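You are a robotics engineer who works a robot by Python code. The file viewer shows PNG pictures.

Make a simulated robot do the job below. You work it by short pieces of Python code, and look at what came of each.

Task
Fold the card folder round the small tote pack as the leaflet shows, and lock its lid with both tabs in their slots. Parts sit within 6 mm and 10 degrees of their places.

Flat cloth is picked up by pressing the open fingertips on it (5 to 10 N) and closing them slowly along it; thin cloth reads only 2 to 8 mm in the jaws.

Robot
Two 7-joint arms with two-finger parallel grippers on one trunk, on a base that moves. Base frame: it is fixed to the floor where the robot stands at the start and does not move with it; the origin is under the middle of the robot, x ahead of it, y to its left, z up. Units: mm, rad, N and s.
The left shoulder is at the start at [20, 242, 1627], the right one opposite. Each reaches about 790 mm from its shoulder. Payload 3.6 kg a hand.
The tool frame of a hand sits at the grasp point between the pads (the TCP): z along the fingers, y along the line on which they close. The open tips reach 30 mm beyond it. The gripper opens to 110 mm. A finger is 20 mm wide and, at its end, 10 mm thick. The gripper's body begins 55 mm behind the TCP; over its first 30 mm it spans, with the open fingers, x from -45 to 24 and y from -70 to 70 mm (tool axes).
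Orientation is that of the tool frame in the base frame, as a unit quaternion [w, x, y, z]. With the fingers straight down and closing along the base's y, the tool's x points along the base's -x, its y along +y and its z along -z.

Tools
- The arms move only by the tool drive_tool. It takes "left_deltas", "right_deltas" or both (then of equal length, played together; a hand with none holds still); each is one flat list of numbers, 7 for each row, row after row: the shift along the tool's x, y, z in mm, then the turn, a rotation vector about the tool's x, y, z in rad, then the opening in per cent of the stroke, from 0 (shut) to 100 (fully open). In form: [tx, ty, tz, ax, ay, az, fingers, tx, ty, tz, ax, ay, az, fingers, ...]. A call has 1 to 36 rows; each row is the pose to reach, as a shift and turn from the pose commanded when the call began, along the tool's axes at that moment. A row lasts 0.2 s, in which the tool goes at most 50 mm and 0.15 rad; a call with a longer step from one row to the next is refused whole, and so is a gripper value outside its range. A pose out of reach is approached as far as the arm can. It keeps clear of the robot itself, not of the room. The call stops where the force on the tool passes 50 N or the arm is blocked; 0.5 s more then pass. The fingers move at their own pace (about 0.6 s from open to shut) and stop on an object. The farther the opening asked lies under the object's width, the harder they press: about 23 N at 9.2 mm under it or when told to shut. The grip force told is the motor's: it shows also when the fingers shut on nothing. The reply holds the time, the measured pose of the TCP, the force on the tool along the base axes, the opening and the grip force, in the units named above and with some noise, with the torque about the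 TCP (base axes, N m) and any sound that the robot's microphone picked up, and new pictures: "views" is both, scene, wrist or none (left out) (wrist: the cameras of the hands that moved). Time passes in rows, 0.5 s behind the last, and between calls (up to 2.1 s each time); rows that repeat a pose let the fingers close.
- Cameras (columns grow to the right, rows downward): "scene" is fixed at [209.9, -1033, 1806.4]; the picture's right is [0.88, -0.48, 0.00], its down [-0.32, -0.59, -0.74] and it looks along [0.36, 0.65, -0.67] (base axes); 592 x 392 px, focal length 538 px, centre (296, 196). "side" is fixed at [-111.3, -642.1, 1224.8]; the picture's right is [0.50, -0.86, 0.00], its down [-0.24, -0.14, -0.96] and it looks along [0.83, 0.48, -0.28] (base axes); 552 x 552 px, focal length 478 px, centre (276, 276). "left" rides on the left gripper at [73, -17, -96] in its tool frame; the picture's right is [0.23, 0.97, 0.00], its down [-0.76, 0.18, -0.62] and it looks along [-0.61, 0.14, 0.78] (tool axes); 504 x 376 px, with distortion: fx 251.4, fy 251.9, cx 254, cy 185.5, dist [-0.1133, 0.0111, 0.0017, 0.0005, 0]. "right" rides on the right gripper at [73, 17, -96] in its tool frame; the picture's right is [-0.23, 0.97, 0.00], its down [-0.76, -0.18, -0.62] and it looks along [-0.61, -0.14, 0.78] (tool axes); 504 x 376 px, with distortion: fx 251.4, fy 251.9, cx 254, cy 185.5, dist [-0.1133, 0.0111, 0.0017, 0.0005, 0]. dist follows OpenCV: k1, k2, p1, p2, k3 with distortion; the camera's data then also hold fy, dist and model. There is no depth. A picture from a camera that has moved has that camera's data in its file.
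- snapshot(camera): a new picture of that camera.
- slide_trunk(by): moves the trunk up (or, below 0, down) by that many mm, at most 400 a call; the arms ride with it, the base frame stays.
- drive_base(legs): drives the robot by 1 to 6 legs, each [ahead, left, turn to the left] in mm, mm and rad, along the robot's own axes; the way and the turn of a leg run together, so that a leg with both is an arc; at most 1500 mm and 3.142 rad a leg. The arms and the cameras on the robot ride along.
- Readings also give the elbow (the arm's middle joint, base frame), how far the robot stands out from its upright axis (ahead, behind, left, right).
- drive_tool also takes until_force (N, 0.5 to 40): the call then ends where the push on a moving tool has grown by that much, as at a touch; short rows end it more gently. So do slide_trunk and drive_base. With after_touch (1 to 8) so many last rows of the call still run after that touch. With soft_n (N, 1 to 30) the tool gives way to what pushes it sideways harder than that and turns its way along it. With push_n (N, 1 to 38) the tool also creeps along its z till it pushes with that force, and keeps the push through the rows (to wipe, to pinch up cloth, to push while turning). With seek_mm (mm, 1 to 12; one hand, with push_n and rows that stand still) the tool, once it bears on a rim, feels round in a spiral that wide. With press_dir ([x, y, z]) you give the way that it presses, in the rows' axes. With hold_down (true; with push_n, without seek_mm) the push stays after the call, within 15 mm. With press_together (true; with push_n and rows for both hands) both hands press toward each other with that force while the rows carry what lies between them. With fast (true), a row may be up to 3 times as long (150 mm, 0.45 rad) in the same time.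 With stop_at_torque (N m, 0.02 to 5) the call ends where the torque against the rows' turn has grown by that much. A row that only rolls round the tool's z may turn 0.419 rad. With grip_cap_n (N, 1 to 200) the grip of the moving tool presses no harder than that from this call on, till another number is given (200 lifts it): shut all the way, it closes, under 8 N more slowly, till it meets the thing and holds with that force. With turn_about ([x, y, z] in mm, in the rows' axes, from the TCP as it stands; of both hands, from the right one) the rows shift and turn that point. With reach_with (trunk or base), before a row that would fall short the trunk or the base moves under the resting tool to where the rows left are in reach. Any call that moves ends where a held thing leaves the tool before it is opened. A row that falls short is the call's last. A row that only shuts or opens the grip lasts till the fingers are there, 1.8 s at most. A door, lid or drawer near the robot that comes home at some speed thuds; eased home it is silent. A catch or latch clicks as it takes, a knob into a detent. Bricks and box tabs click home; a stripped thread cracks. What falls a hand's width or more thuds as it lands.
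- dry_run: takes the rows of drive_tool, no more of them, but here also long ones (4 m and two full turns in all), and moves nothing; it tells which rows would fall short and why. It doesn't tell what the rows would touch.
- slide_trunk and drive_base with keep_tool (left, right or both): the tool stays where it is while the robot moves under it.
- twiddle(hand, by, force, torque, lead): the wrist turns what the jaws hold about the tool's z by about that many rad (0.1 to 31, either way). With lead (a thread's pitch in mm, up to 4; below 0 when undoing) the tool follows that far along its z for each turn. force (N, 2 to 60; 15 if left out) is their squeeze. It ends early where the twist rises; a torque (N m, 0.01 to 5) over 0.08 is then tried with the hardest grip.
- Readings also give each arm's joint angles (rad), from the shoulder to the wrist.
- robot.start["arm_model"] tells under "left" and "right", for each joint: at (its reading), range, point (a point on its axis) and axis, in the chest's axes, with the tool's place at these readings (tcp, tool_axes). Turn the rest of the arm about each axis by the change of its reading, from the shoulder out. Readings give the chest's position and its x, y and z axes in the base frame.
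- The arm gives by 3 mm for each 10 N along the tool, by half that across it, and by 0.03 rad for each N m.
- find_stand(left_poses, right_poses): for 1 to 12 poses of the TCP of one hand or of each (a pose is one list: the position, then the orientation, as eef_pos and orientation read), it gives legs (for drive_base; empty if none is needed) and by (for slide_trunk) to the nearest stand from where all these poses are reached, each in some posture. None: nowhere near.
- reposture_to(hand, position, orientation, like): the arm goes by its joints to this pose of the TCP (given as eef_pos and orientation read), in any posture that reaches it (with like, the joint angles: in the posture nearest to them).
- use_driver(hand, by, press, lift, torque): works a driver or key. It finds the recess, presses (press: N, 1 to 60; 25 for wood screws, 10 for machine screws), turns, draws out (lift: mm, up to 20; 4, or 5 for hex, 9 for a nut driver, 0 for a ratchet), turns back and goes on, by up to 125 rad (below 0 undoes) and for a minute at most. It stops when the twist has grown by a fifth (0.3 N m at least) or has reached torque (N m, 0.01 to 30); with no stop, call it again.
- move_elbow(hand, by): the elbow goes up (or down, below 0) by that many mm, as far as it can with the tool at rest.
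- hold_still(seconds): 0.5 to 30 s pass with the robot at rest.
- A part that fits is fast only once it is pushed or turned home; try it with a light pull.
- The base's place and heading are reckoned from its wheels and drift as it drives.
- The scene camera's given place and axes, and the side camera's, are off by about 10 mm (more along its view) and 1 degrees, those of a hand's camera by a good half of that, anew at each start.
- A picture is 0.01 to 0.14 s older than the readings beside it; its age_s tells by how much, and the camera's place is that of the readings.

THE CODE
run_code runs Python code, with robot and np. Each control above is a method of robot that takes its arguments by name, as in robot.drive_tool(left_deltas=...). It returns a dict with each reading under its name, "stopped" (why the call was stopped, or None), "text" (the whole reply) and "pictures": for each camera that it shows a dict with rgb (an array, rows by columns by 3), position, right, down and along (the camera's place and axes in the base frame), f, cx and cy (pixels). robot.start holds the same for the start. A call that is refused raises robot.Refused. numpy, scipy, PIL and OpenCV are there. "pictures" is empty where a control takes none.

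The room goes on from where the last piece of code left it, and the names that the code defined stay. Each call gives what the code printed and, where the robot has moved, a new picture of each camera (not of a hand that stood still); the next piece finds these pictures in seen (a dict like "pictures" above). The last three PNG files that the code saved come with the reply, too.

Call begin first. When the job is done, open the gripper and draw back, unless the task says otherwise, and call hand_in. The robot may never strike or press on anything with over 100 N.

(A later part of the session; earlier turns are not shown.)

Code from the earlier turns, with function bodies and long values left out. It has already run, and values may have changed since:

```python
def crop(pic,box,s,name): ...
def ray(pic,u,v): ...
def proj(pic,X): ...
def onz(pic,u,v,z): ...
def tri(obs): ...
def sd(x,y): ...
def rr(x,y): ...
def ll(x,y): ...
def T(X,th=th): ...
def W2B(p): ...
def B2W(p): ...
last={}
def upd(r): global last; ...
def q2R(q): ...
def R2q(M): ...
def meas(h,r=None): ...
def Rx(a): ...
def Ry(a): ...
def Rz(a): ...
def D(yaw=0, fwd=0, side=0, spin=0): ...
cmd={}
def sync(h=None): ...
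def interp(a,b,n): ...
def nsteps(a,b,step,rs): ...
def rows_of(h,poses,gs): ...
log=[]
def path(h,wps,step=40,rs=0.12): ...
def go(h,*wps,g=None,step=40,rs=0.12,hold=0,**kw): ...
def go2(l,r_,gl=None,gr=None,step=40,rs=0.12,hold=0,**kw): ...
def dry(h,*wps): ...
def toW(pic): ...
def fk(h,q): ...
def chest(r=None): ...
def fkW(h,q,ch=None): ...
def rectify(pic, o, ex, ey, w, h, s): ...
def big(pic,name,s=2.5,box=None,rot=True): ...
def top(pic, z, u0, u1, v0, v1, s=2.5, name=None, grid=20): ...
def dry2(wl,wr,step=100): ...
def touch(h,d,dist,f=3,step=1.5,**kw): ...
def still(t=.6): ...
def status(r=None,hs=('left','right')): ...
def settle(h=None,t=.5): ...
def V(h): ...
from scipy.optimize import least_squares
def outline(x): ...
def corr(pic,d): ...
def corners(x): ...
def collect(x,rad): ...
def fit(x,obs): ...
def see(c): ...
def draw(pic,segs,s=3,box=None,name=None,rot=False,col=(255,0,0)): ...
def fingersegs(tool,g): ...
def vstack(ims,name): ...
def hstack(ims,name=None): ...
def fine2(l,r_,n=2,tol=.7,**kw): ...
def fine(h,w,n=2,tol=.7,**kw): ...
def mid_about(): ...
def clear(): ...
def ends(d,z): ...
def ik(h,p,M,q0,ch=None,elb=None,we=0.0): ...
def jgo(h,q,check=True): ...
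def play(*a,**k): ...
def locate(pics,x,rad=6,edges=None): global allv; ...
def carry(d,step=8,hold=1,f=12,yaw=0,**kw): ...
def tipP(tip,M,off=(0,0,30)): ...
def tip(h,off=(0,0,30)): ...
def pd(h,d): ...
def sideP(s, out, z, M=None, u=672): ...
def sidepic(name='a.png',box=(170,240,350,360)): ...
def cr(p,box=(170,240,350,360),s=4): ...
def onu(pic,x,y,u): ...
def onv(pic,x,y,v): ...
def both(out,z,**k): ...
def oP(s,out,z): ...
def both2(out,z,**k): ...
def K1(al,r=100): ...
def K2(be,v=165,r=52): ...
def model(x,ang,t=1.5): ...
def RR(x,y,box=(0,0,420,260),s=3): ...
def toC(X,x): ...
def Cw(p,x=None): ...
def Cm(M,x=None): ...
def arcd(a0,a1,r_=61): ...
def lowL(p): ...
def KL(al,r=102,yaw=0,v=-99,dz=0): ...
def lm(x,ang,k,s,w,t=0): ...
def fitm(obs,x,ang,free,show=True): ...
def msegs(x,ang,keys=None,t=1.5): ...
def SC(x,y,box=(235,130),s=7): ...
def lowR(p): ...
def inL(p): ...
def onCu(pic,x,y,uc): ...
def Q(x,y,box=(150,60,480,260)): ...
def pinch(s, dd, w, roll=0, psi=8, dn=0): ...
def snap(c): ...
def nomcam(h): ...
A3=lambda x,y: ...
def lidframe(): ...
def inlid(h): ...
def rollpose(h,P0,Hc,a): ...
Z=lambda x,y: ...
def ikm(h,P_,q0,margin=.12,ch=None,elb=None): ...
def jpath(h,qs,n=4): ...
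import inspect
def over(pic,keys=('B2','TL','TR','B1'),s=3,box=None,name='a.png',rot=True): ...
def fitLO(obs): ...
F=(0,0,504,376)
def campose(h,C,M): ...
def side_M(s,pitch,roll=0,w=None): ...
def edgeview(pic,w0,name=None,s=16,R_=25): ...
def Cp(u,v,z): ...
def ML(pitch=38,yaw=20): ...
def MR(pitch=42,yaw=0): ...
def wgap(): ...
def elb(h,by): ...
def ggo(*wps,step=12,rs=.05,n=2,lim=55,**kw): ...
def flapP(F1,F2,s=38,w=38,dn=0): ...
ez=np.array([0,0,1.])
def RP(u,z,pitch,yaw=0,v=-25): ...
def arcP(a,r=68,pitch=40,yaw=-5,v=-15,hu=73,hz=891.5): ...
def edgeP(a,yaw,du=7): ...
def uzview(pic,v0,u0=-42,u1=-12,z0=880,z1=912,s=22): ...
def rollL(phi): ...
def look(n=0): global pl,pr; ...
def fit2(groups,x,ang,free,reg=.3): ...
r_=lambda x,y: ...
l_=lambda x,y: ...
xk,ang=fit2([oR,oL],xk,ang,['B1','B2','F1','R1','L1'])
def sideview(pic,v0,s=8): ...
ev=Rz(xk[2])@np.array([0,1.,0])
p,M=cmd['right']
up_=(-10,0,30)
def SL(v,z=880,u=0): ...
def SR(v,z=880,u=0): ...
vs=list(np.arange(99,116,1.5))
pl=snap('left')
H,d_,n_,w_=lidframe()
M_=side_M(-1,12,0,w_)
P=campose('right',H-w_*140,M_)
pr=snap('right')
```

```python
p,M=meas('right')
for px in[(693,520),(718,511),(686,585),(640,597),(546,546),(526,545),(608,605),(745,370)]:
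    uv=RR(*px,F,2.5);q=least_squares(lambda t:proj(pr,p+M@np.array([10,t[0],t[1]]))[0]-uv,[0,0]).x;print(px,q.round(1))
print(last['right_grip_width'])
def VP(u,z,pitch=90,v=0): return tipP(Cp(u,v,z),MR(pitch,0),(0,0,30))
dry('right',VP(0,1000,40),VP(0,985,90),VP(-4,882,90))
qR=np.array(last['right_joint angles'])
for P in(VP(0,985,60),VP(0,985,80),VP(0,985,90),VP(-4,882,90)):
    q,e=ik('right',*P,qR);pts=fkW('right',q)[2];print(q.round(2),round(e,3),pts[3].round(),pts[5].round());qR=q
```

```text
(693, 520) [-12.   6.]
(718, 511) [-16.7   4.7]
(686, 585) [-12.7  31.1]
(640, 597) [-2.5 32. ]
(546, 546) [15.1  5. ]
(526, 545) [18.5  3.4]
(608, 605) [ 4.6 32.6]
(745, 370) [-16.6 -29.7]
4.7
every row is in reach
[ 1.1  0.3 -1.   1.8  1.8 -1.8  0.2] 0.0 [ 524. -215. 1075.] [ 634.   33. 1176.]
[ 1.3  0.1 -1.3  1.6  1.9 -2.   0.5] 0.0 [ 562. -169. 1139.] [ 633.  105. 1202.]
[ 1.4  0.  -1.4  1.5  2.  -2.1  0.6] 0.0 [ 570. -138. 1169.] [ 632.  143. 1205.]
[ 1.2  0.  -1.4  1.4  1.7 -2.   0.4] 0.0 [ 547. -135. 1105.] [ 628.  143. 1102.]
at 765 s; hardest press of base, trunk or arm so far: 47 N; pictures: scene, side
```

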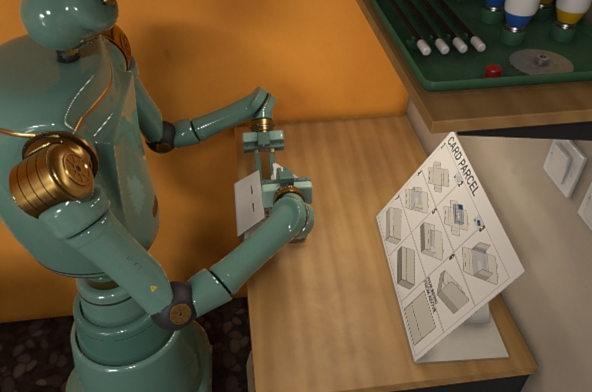

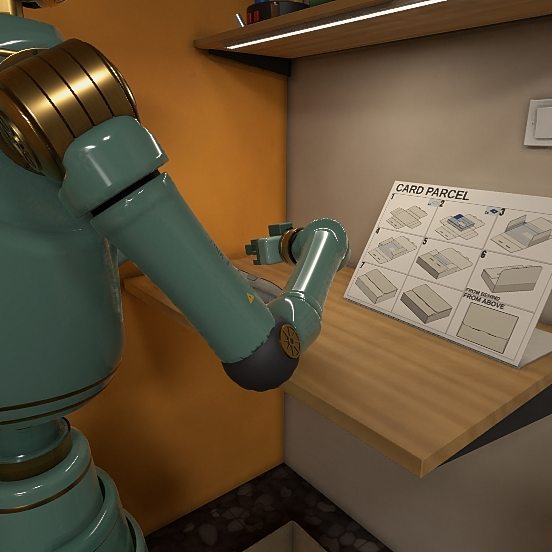

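```python
p,M=cmd['right']
go('right',(p-ev*125,M),SR(120,905),SR(114),g=22,step=12,rs=.06,until_force=3);fine('right',SR(114),until_force=3)
def sq(vl,zl,vr,zr,f=6):
    go2(SL(110,zl),SR(110,zr),step=3)
    n=30;r=play(L=[SL(v,zl) for v in np.linspace(108,vl,n)]+[SL(vl,zl)]*4,Rr=[SR(v,zr) for v in np.linspace(108,vr,n)]+[SR(vr,zr)]*4,until_force=f)
    print(toC(tip('left',up_),xk),toC(tip('right',up_),xk))
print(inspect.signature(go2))
sq(99.5,869,89,880)
pr=snap('right');pl=snap('left');big(pr,'a.png',2);big(pl,'b.png',2)
```

```text
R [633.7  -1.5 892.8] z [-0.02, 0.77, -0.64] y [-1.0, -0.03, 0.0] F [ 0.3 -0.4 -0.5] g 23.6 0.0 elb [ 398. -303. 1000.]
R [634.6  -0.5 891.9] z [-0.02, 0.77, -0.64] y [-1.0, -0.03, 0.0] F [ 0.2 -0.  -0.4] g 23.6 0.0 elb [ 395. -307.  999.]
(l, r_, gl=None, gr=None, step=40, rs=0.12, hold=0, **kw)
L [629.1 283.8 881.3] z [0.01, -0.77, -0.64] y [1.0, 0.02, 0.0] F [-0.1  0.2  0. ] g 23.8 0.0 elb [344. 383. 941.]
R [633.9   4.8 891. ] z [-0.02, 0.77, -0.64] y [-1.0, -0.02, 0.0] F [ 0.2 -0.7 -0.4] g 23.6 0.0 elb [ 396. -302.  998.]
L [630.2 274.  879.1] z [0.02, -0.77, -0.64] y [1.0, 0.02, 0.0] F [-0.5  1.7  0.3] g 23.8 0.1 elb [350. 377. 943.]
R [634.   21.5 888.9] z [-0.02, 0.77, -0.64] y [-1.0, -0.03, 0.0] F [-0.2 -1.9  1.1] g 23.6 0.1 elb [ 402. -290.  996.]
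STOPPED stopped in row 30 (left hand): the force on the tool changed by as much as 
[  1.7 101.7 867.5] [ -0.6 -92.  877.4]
at 786 s; hardest press of base, trunk or arm so far: 47 N; pictures: scene, right, left, side, a.png, b.png
```

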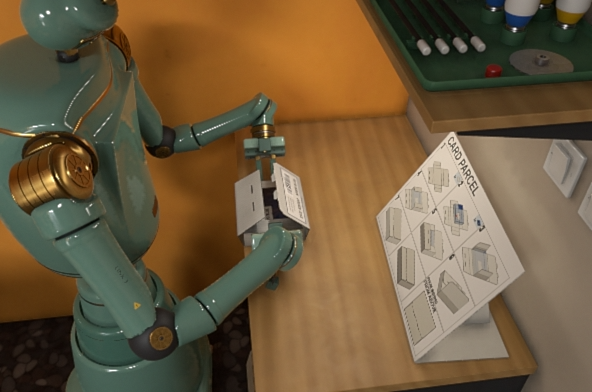

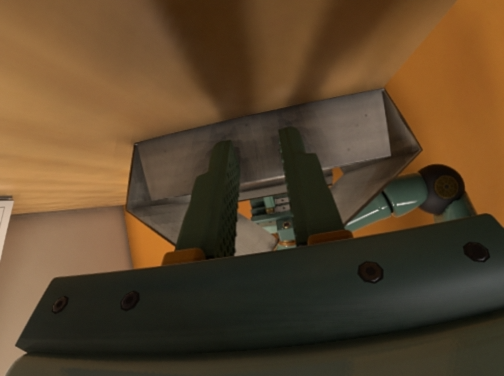

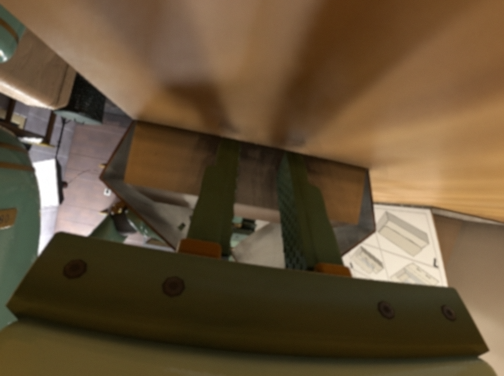

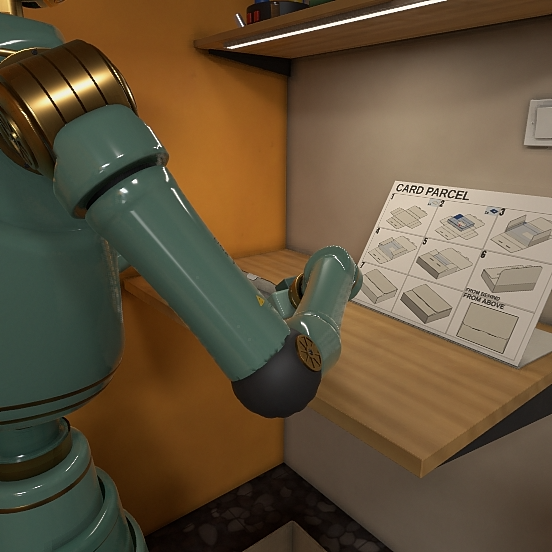

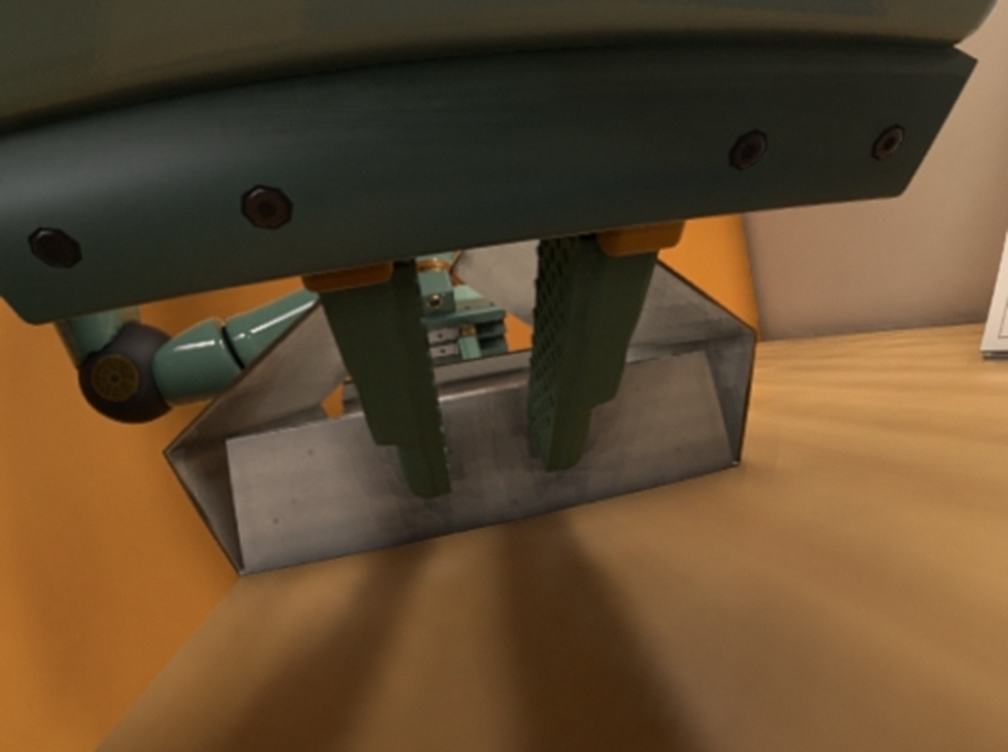

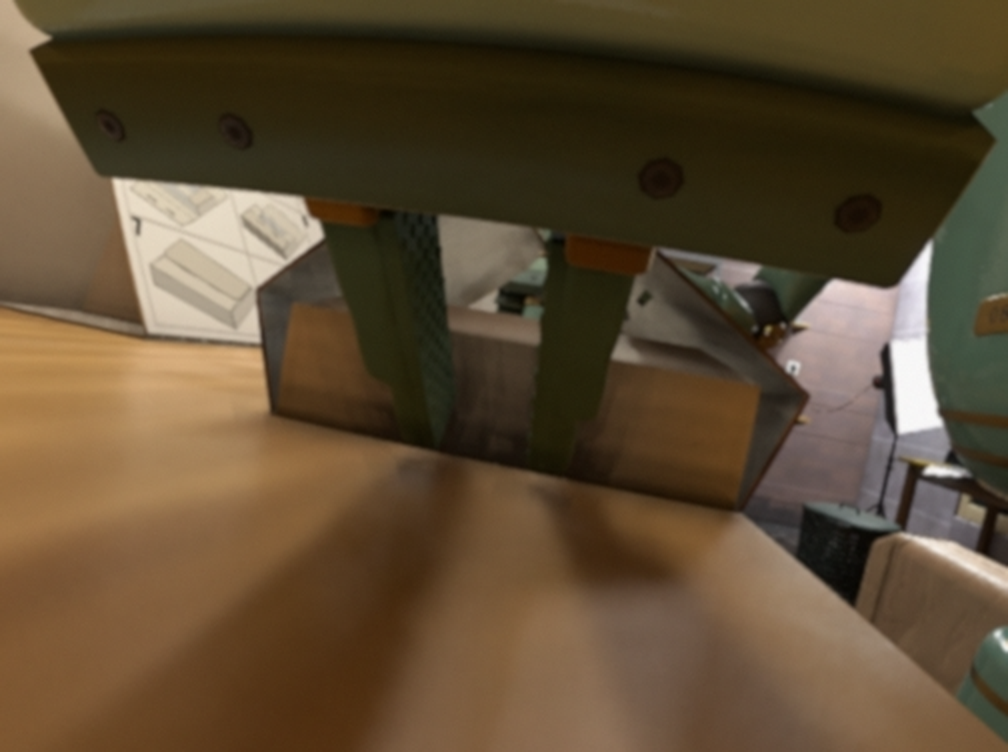

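```python
def wallfit(pic,k,pts,s=2):
    # pts: top-front, top-back, bottom-front, bottom-back
    L=[(35.6,-72.5),(35.6,72.5),(0,-72.5),(0,72.5)]
    obs=[(pic,*RR(*q,F,s),k,*l,.75) for q,l in zip(pts,L)]
    return fit2([obs],xk,ang,[k],reg=.5)
wallfit(pr,'R1',[(226,440),(704,350),(246,571),(735,464)]);wallfit(pl,'L1',[(761,385),(294,303),(736,509),(278,413)])
go2(SL(112,869),SR(112,880),step=2)
sq(89,880,99.5,869)
pr=snap('right');pl=snap('left');big(pr,'a.png',2);big(pl,'b.png',2)
```

```text
[631.7 145.    1.8] {'R1': (101.6, 1.5)} [[-0.   0.  -0.5  0.2  0.2  0. ]] res [-0.3 -0.6 -0.6 -0.6  0.6  0.3  0.3  0.9]
[629.9 145.2  -0.4] {'L1': (90.2, 1.6)} [[ 0.   0.  -0.3 -0.1  0.3 -0. ]] res [-0.3 -0.3 -0.  -0.7  0.   0.3  0.3  0.7]
L [627.  283.1 882.5] z [0.02, -0.77, -0.64] y [1.0, 0.03, 0.0] F [ 0.5 -1.   0.2] g 23.8 0.0 elb [343. 384. 942.]
R [634.3   1.7 895.4] z [-0.02, 0.77, -0.64] y [-1.0, -0.03, 0.0] F [0.1 0.4 0.4] g 23.6 0.0 elb [ 394. -303. 1000.]
L [625.6 283.1 892.7] z [0.02, -0.77, -0.64] y [1.0, 0.03, 0.0] F [ 0.7 -0.   0.8] g 23.8 0.1 elb [343. 391. 944.]
R [633.6   3.2 881.4] z [-0.02, 0.77, -0.64] y [-1.0, -0.03, 0.0] F [ 0.   0.2 -0.6] g 23.6 0.1 elb [ 394. -301.  996.]
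L [628.1 264.4 892.4] z [0.02, -0.77, -0.64] y [1.0, 0.03, 0.0] F [-0.6  1.5  0.7] g 23.8 0.5 elb [347. 380. 944.]
R [636.6  11.8 883.8] z [-0.02, 0.77, -0.64] y [-1.0, -0.03, 0.0] F [-0.6 -1.1 -0.2] g 23.6 0.0 elb [ 400. -295.  994.]
STOPPED stopped in row 31 (left hand): the force on the tool changed by as much as 
[ -0.4  92.1 880.8] [   1.8 -101.8  872.2]
at 796 s; hardest press of base, trunk or arm so far: 47 N; pictures: scene, right, left, side, a.png, b.png
```

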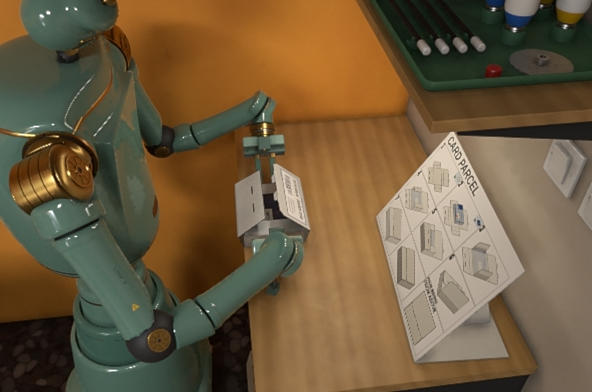

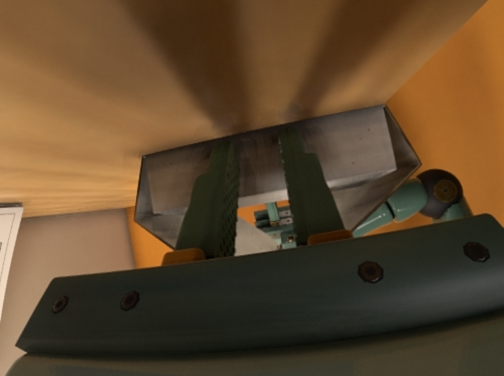

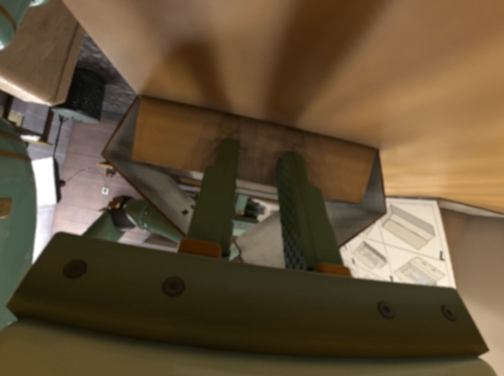

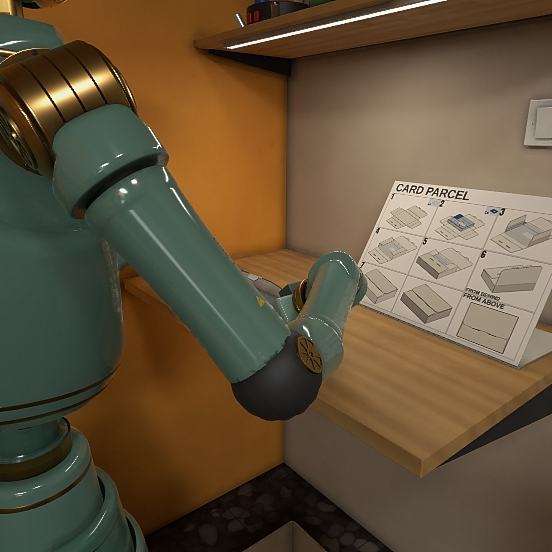

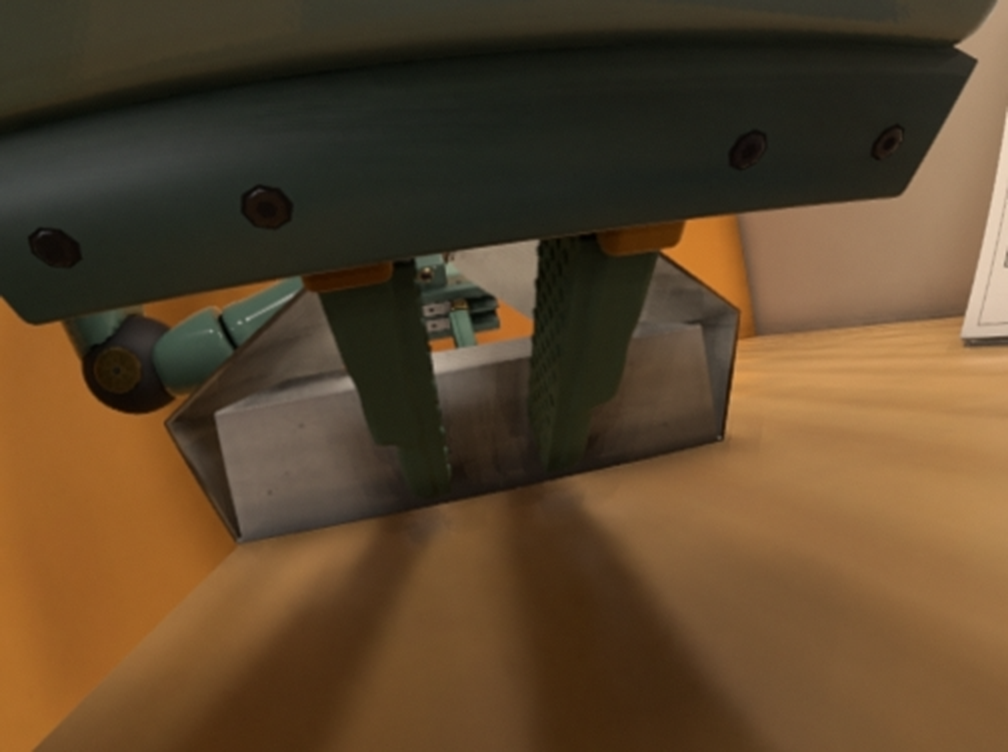

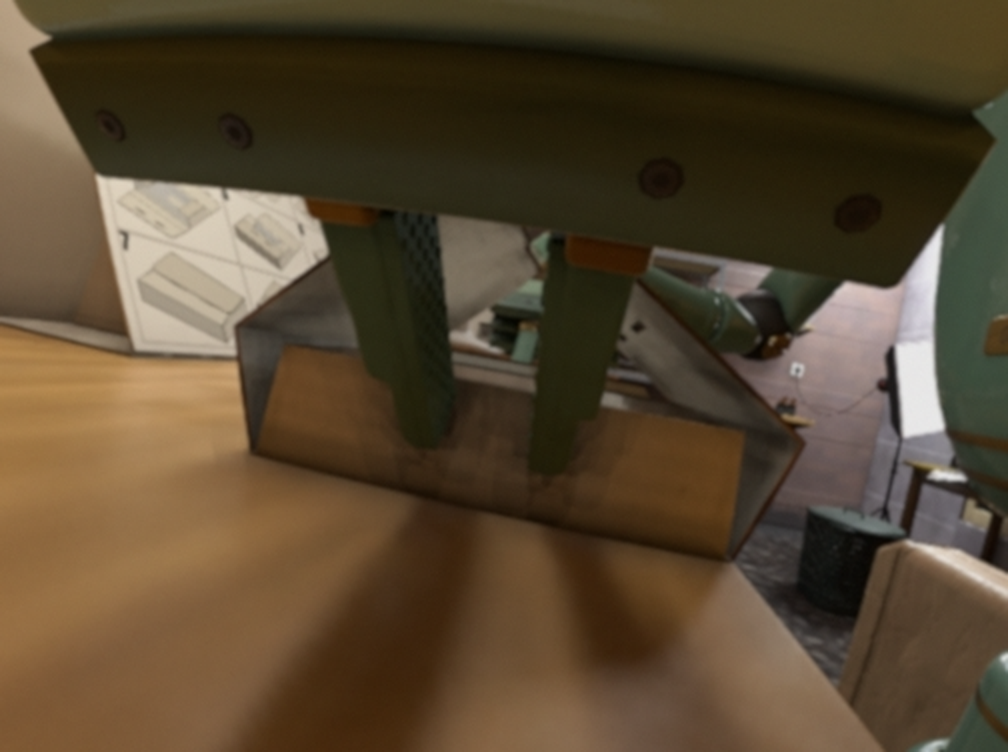

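```python
go2(SL(112,880),SR(112,869),step=2)
sq(94,878,94,878,f=5)
a_=toC(tip('left',up_),xk)[1];b_=-toC(tip('right',up_),xk)[1];hw=(a_+b_)/2-1.2;print(hw)
r=go2(SL(hw,878),SR(hw,878),step=.4,hold=4);clear()
pr=snap('right');pl=snap('left');big(pr,'a.png',2);big(pl,'b.png',2)
```

```text
L [629.  284.1 892.4] z [0.02, -0.77, -0.64] y [1.0, 0.03, 0.0] F [-0.3 -0.3  0.1] g 24.0 0.2 elb [347. 395. 946.]
R [634.4   2.1 880.6] z [-0.02, 0.77, -0.64] y [-1.0, -0.03, 0.0] F [-0.1  0.6 -0.4] g 23.6 0.0 elb [ 398. -299.  996.]
L [628.8 282.9 891.8] z [0.02, -0.77, -0.64] y [1.0, 0.03, 0.0] F [-0.   0.5  0. ] g 24.0 0.1 elb [345. 393. 945.]
R [632.5   3.4 890.3] z [-0.02, 0.77, -0.64] y [-1.0, -0.03, 0.0] F [-0.1 -0.1  0.3] g 23.6 0.0 elb [ 397. -305. 1000.]
L [628.7 269.5 892.5] z [0.02, -0.76, -0.64] y [1.0, 0.03, 0.0] F [-0.   0.3 -1.3] g 24.0 0.0 elb [348. 382. 944.]
R [633.9  16.1 887.8] z [-0.02, 0.77, -0.64] y [-1.0, -0.03, 0.0] F [ 0.  -1.1  0.1] g 23.6 0.0 elb [ 400. -295.  996.]
STOPPED stopped in row 28 (left hand): the force on the tool changed by as much as 
[  0.2  97.2 880.8] [ -0.8 -97.5 876.2]
96.13307140621323
L [628.5 269.8 889.3] z [0.02, -0.77, -0.64] y [1.0, 0.02, 0.0] F [-0.3  3.2  4.3] g 23.9 0.0 elb [348. 382. 944.]
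R [634.8  16.9 891.3] z [-0.02, 0.76, -0.65] y [-1.0, -0.03, 0.0] F [-0.8 -3.7 -0.1] g 23.6 0.0 elb [ 402. -296.  998.]
left elbow rel [ 100.  295. -300.] dist 311 | right elbow rel [ 154. -383. -246.] dist 413 | base [216.  89.] wall gap 91
at 808 s; hardest press of base, trunk or arm so far: 47 N; pictures: scene, right, left, side, a.png, b.png
```

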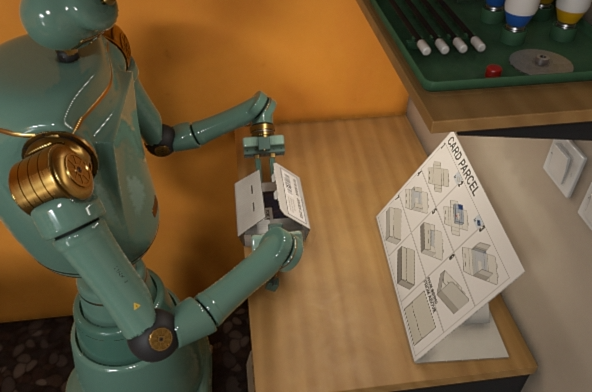

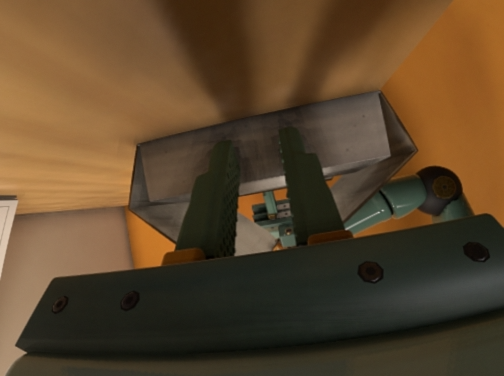

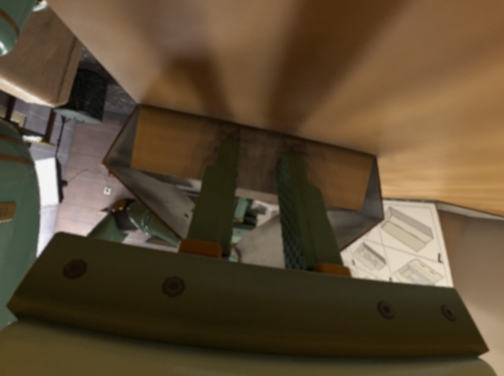

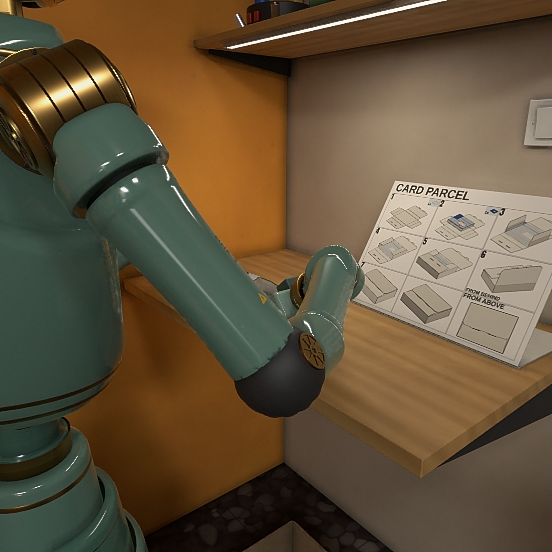

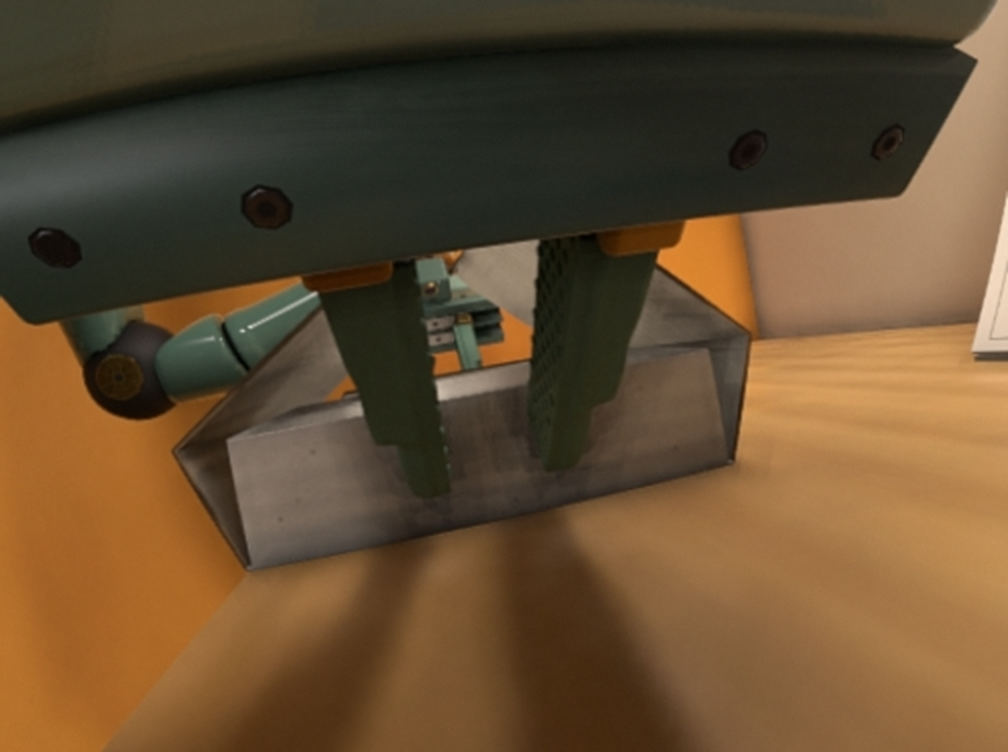

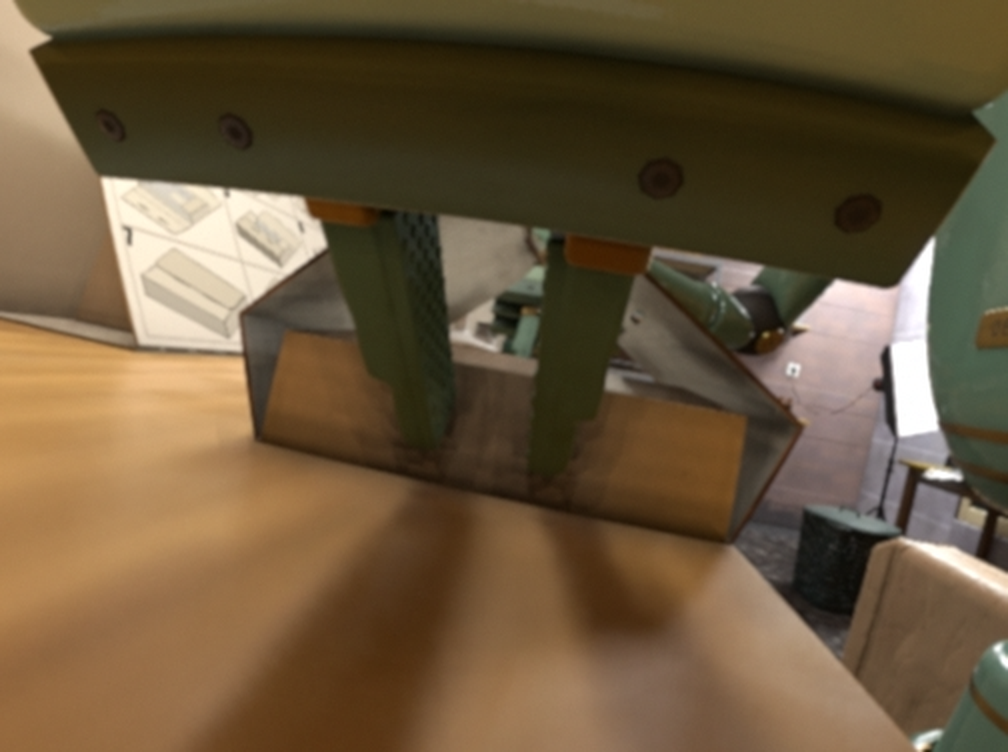

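```python
wallfit(pr,'R1',[(226,441),(708,350),(250,566),(731,461)]);wallfit(pl,'L1',[(747,418),(284,332),(729,541),(261,440)])
L0,R0=cmd['left'],cmd['right'];dv=np.array([36,32,0.])
for t0,t1 in((0,.5),(.5,1)):
    ts=np.linspace(t0,t1,11)[1:]
    r=play(L=[(L0[0]+dv*t+ez*1,L0[1]) for t in ts],Rr=[(R0[0]+dv*t,R0[1]) for t in ts]);clear()
    if r['stopped'] or wgap()<50: break
xk[:2]+=dv[:2]*t1
r=go2(SL(108,879),SR(110,879),step=1.5);clear()
pr=snap('right');pl=snap('left');big(pr,'a.png',2);big(pl,'b.png',2)
```

```text
[634.  142.8   0.7] {'R1': (95.8, 1.5)} [[-0.   0.  -0.6  0.2 -0.   0. ]] res [-0.2  0.2 -0.1  0.4  0.1 -0.2  0.2 -0.3]
[632.3 143.7   1.8] {'L1': (97.8, 1.6)} [[-0.  -0.   0.1  0.   0.1  0. ]] res [-0.6  0.1 -0.5 -0.   0.6  0.1  0.5 -0.2]
L [644.5 285.4 889. ] z [0.01, -0.77, -0.64] y [1.0, 0.02, 0.0] F [-1.7  2.7  1.2] g 24.0 0.2 elb [363. 391. 950.]
R [650.5  32.5 891. ] z [-0.02, 0.77, -0.64] y [-1.0, -0.02, 0.0] F [ 0.2 -3.   0.5] g 23.7 0.6 elb [ 415. -280.  998.]
left elbow rel [ 115.  304. -294.] dist 325 | right elbow rel [ 167. -367. -246.] dist 403 | base [215.  89.] wall gap 76
L [665.4 302.5 887.8] z [0.01, -0.77, -0.64] y [1.0, 0.02, 0.0] F [-0.5  3.8  1.3] g 24.0 0.0 elb [381. 398. 957.]
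R [669.6  48.  892. ] z [-0.02, 0.76, -0.65] y [-1.0, -0.02, 0.0] F [-0.1 -3.4 -0.7] g 23.7 0.5 elb [ 435. -261. 1000.]
left elbow rel [ 133.  310. -287.] dist 338 | right elbow rel [ 186. -348. -244.] dist 395 | base [216.  89.] wall gap 60
L [666.2 312.6 890.3] z [0.01, -0.77, -0.64] y [1.0, 0.02, 0.0] F [ 0.1  0.4 -0.1] g 24.0 0.0 elb [384. 405. 960.]
R [670.9  36.2 891.2] z [-0.02, 0.77, -0.64] y [-1.0, -0.02, -0.0] F [-0.1 -0.1  0.3] g 23.7 0.1 elb [ 432. -269.  999.]
left elbow rel [ 136.  318. -284.] dist 346 | right elbow rel [ 184. -357. -245.] dist 401 | base [216.  89.] wall gap 50
at 815 s; hardest press of base, trunk or arm so far: 47 N; pictures: scene, right, left, side, a.png, b.png
```

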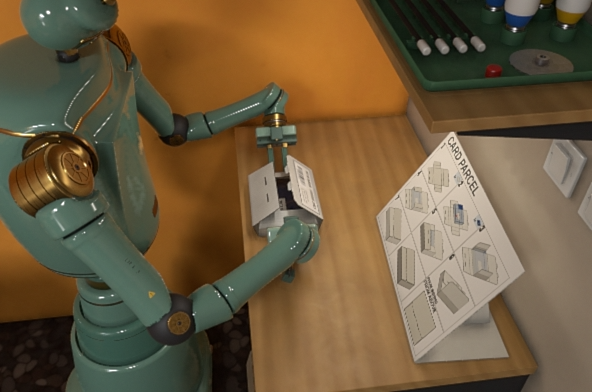

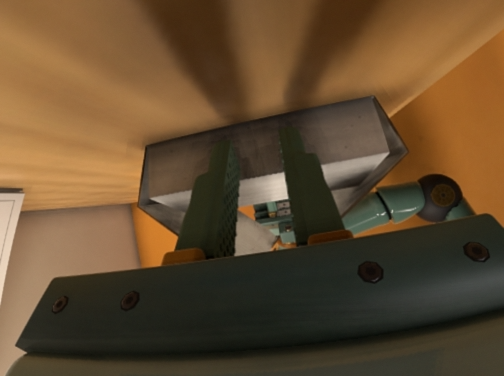

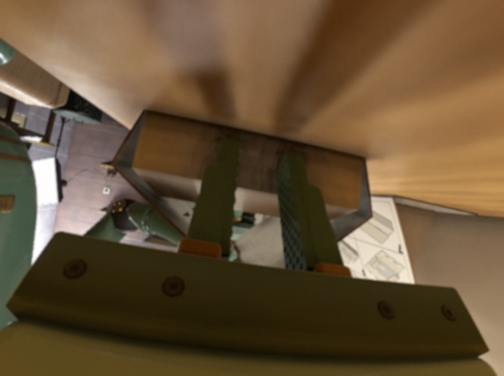

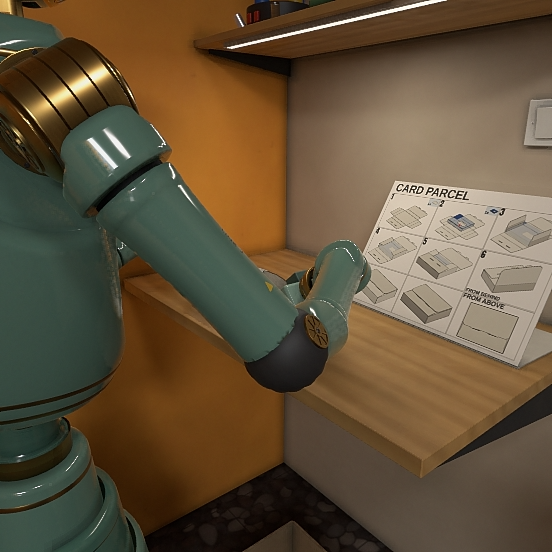

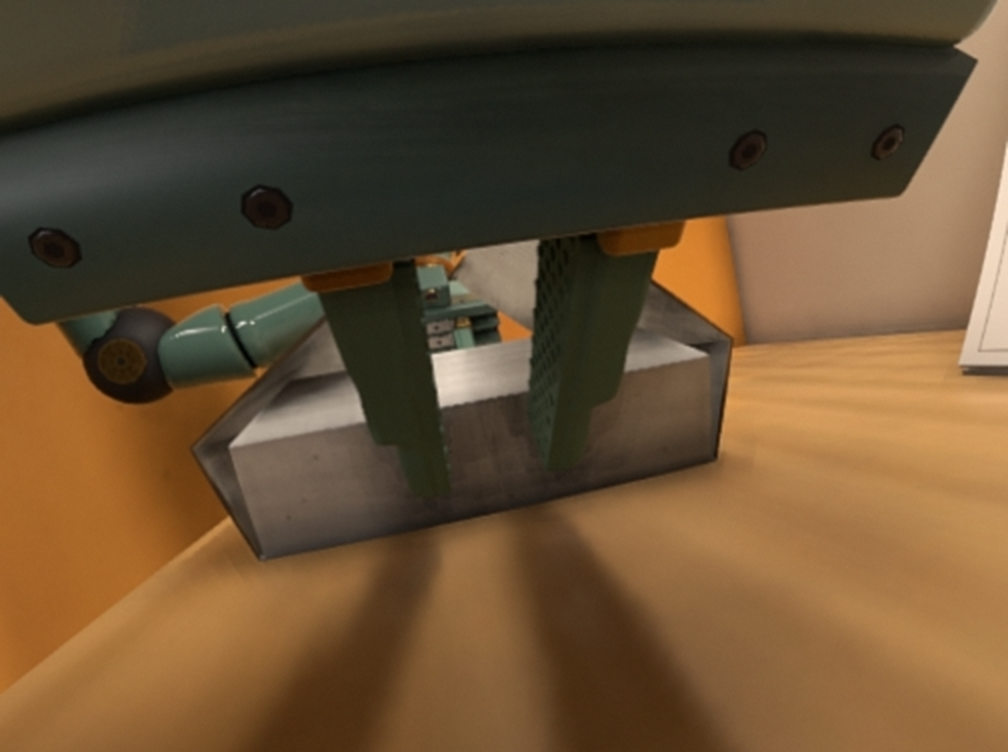

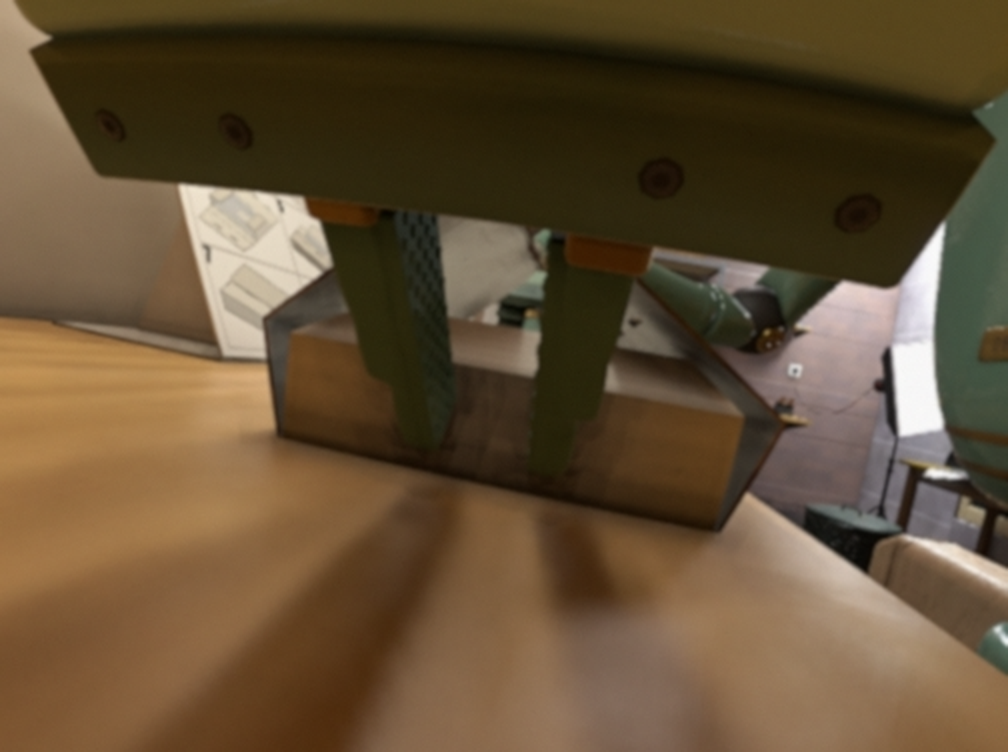

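```python
q2=lambda x,y:RR(x,y,F,2)
oR=[(pr,*q2(231,448),'R1',35.6,-72.5,.75),(pr,*q2(708,356),'R1',35.6,72.5,.75),(pr,*q2(262,558),'F1',0,-99,.75),(pr,*q2(718,459),'B1',0,-99,.75),(pr,*q2(192,448),'F2',0,-99,.75),(pr,*q2(732,340),'B2',0,-99,.75)]
oL=[(pl,*q2(741,417),'L1',35.6,-72.5,.75),(pl,*q2(290,335),'L1',35.6,72.5,.75),(pl,*q2(719,530),'F1',0,99,.75),(pl,*q2(279,436),'B1',0,99,.75),(pl,*q2(785,426),'F2',0,99,.75),(pl,*q2(265,316),'B2',0,99,.75)]
xk,ang=fit2([oR,oL],xk,ang,['R1','L1','F1','B1'],reg=.5)
eu=Rz(xk[2])@np.array([1.,0,0]);ev=Rz(xk[2])@np.array([0,1.,0])
ggo(SL(110,915),tipP(Cp(-62,112,930),ML(38,12),(10,0,30)),step=8,rs=.05,lim=42,gl=0,until_force=3)
r=go('right',SR(122,890),SR(125,990),VP(0,1000,45,-60),VP(0,990,70,-10),VP(0,975,90),g=6,step=15,rs=.08);clear();fine('right',VP(0,975,90))
pr=snap('right');pl=snap('left');ang.update(R2=79,L2=79);over(pr,None,2.5,name='a.png');over(pl,None,2.5,name='b.png')
```

```text
[669.5 173.2   1.2] {'R1': (78.0, 1.2), 'L1': (82.4, 1.4), 'F1': (69.1, 0.6), 'B1': (72.2, 0.7)} [[ 0.6 -0.1 -0.5  0.  -0.  -0.4]
 [-0.6  0.1 -0.1 -0.1 -0.2  0.4]] res [-1.1 -0.2 -0.3 -0.6  0.5 -0.   0.2  0.1  0.6  0.2  0.2  0.6 -0.  -1.4 -0.6  0.5  0.4 -0.   0.7  0.7 -0.4  1.5  0.1 -1.2]
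[385. 417. 962.] 48; [387. 429. 966.] 48; [384. 425. 967.] 48; [362. 427. 958.] 51; [346. 427. 954.] 53; [329. 423. 951.] 57; [316. 423. 946.] 61; [306. 418. 944.] 63; 
L [599.2 298.7 953.1] z [0.18, -0.77, -0.61] y [0.97, 0.23, 0.0] F [-0.2  1.1 -0.2] g 0.0 0.1 elb [306. 418. 944.]
R [ 669.7  173.4 1006.4] z [-0.0, 0.01, -1.0] y [-1.0, -0.02, 0.0] F [-0.2 -0.8 -0.2] g 7.6 0.0 elb [ 565.  -98. 1172.]
left elbow rel [  60.  333. -301.] dist 338 | right elbow rel [ 317. -185.  -72.] dist 367 | base [216.  89.] wall gap 63
R [ 669.7  174.6 1005.1] z [0.0, -0.0, -1.0] y [-1.0, -0.02, -0.0] F [-0.1  0.3 -0.7] g 7.6 0.1 elb [ 566.  -93. 1171.]
at 833 s; hardest press of base, trunk or arm so far: 47 N; pictures: scene, right, left, side, a.png, b.png
```

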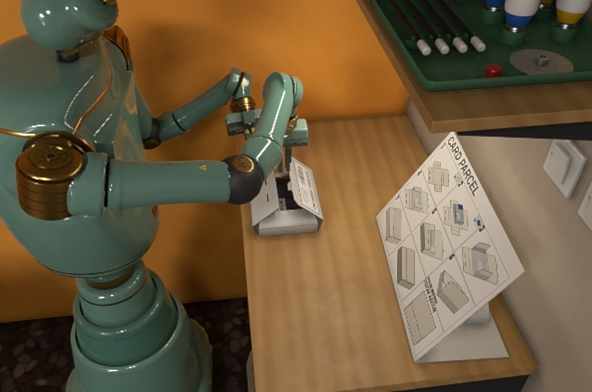

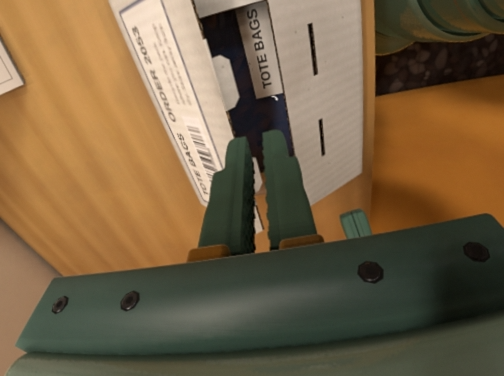

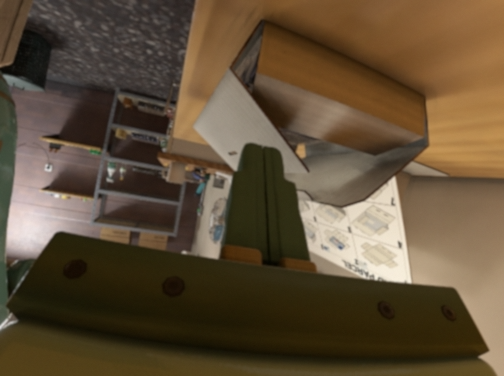

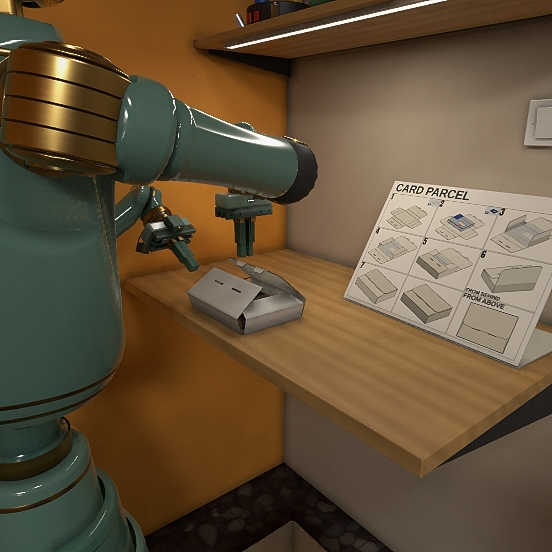

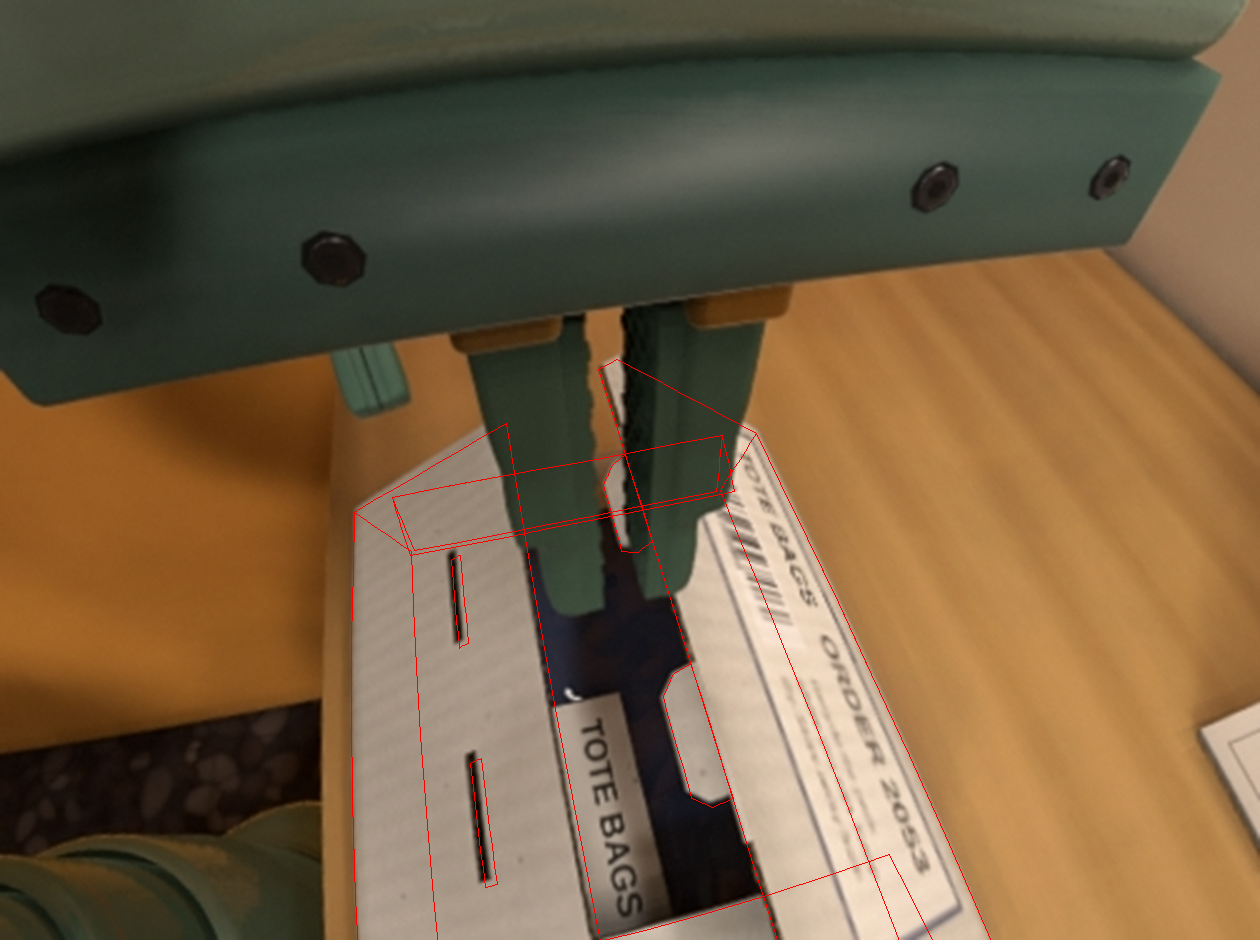

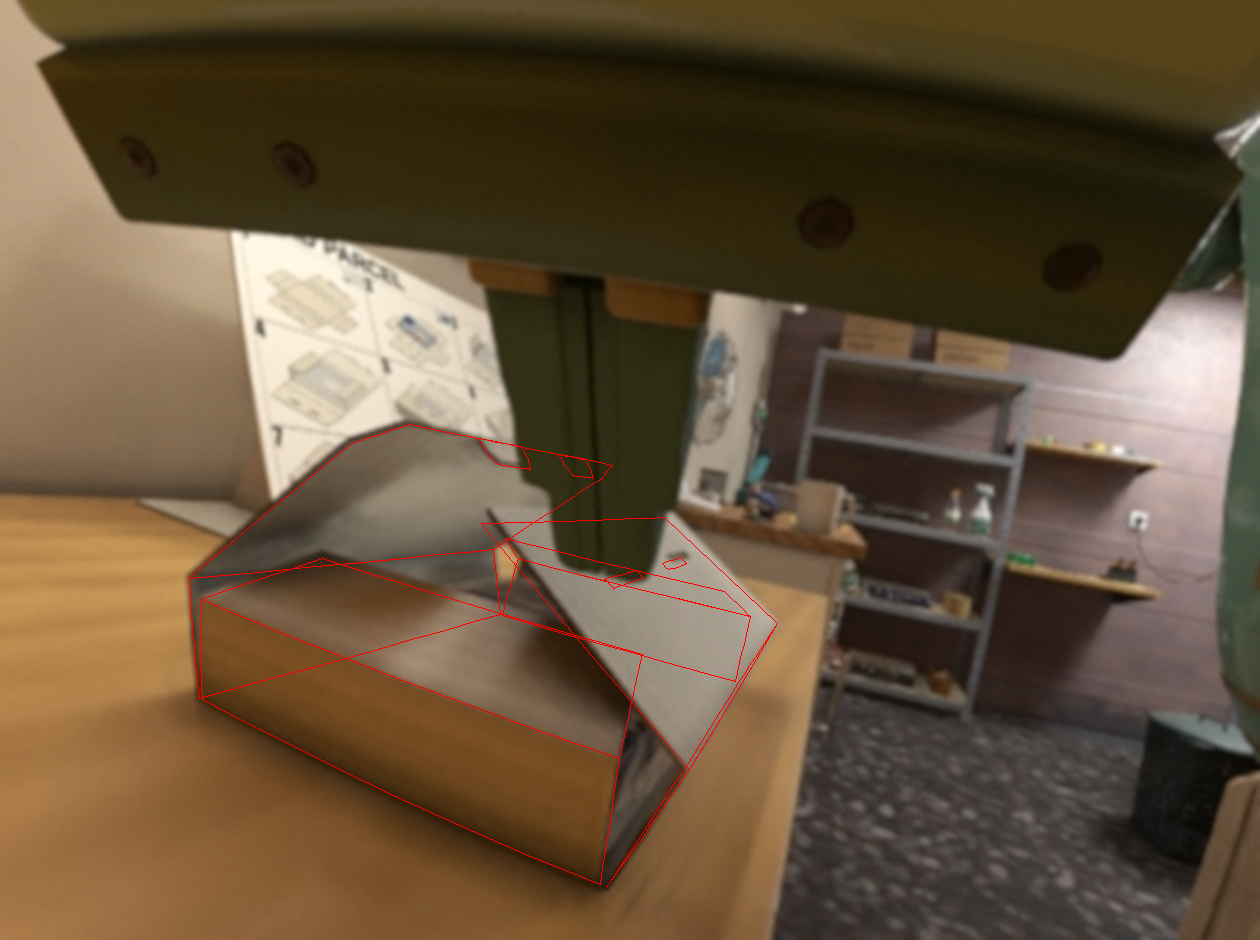

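```python
r=go('right',VP(-1,945),VP(0,934),VP(0,930),VP(-3,926),VP(-6,920),VP(-6,904),step=2,until_force=6);print(toC(tip('right'),xk))
pr=snap('right');pl=snap('left');big(pr,'a.png',2.5);big(pl,'b.png',2.5);sidepic('c.png',(160,220,340,350))
```

```text
R [664.5 173.1 936. ] z [-0.0, -0.0, -1.0] y [-1.0, -0.02, 0.0] F [-0.6 -0.1 -0.5] g 7.6 0.2 elb [ 550.  -92. 1128.]
[ -5.   -0.1 906. ]
at 841 s; hardest press of base, trunk or arm so far: 47 N; pictures: scene, right, side, a.png, b.png, c.png
```

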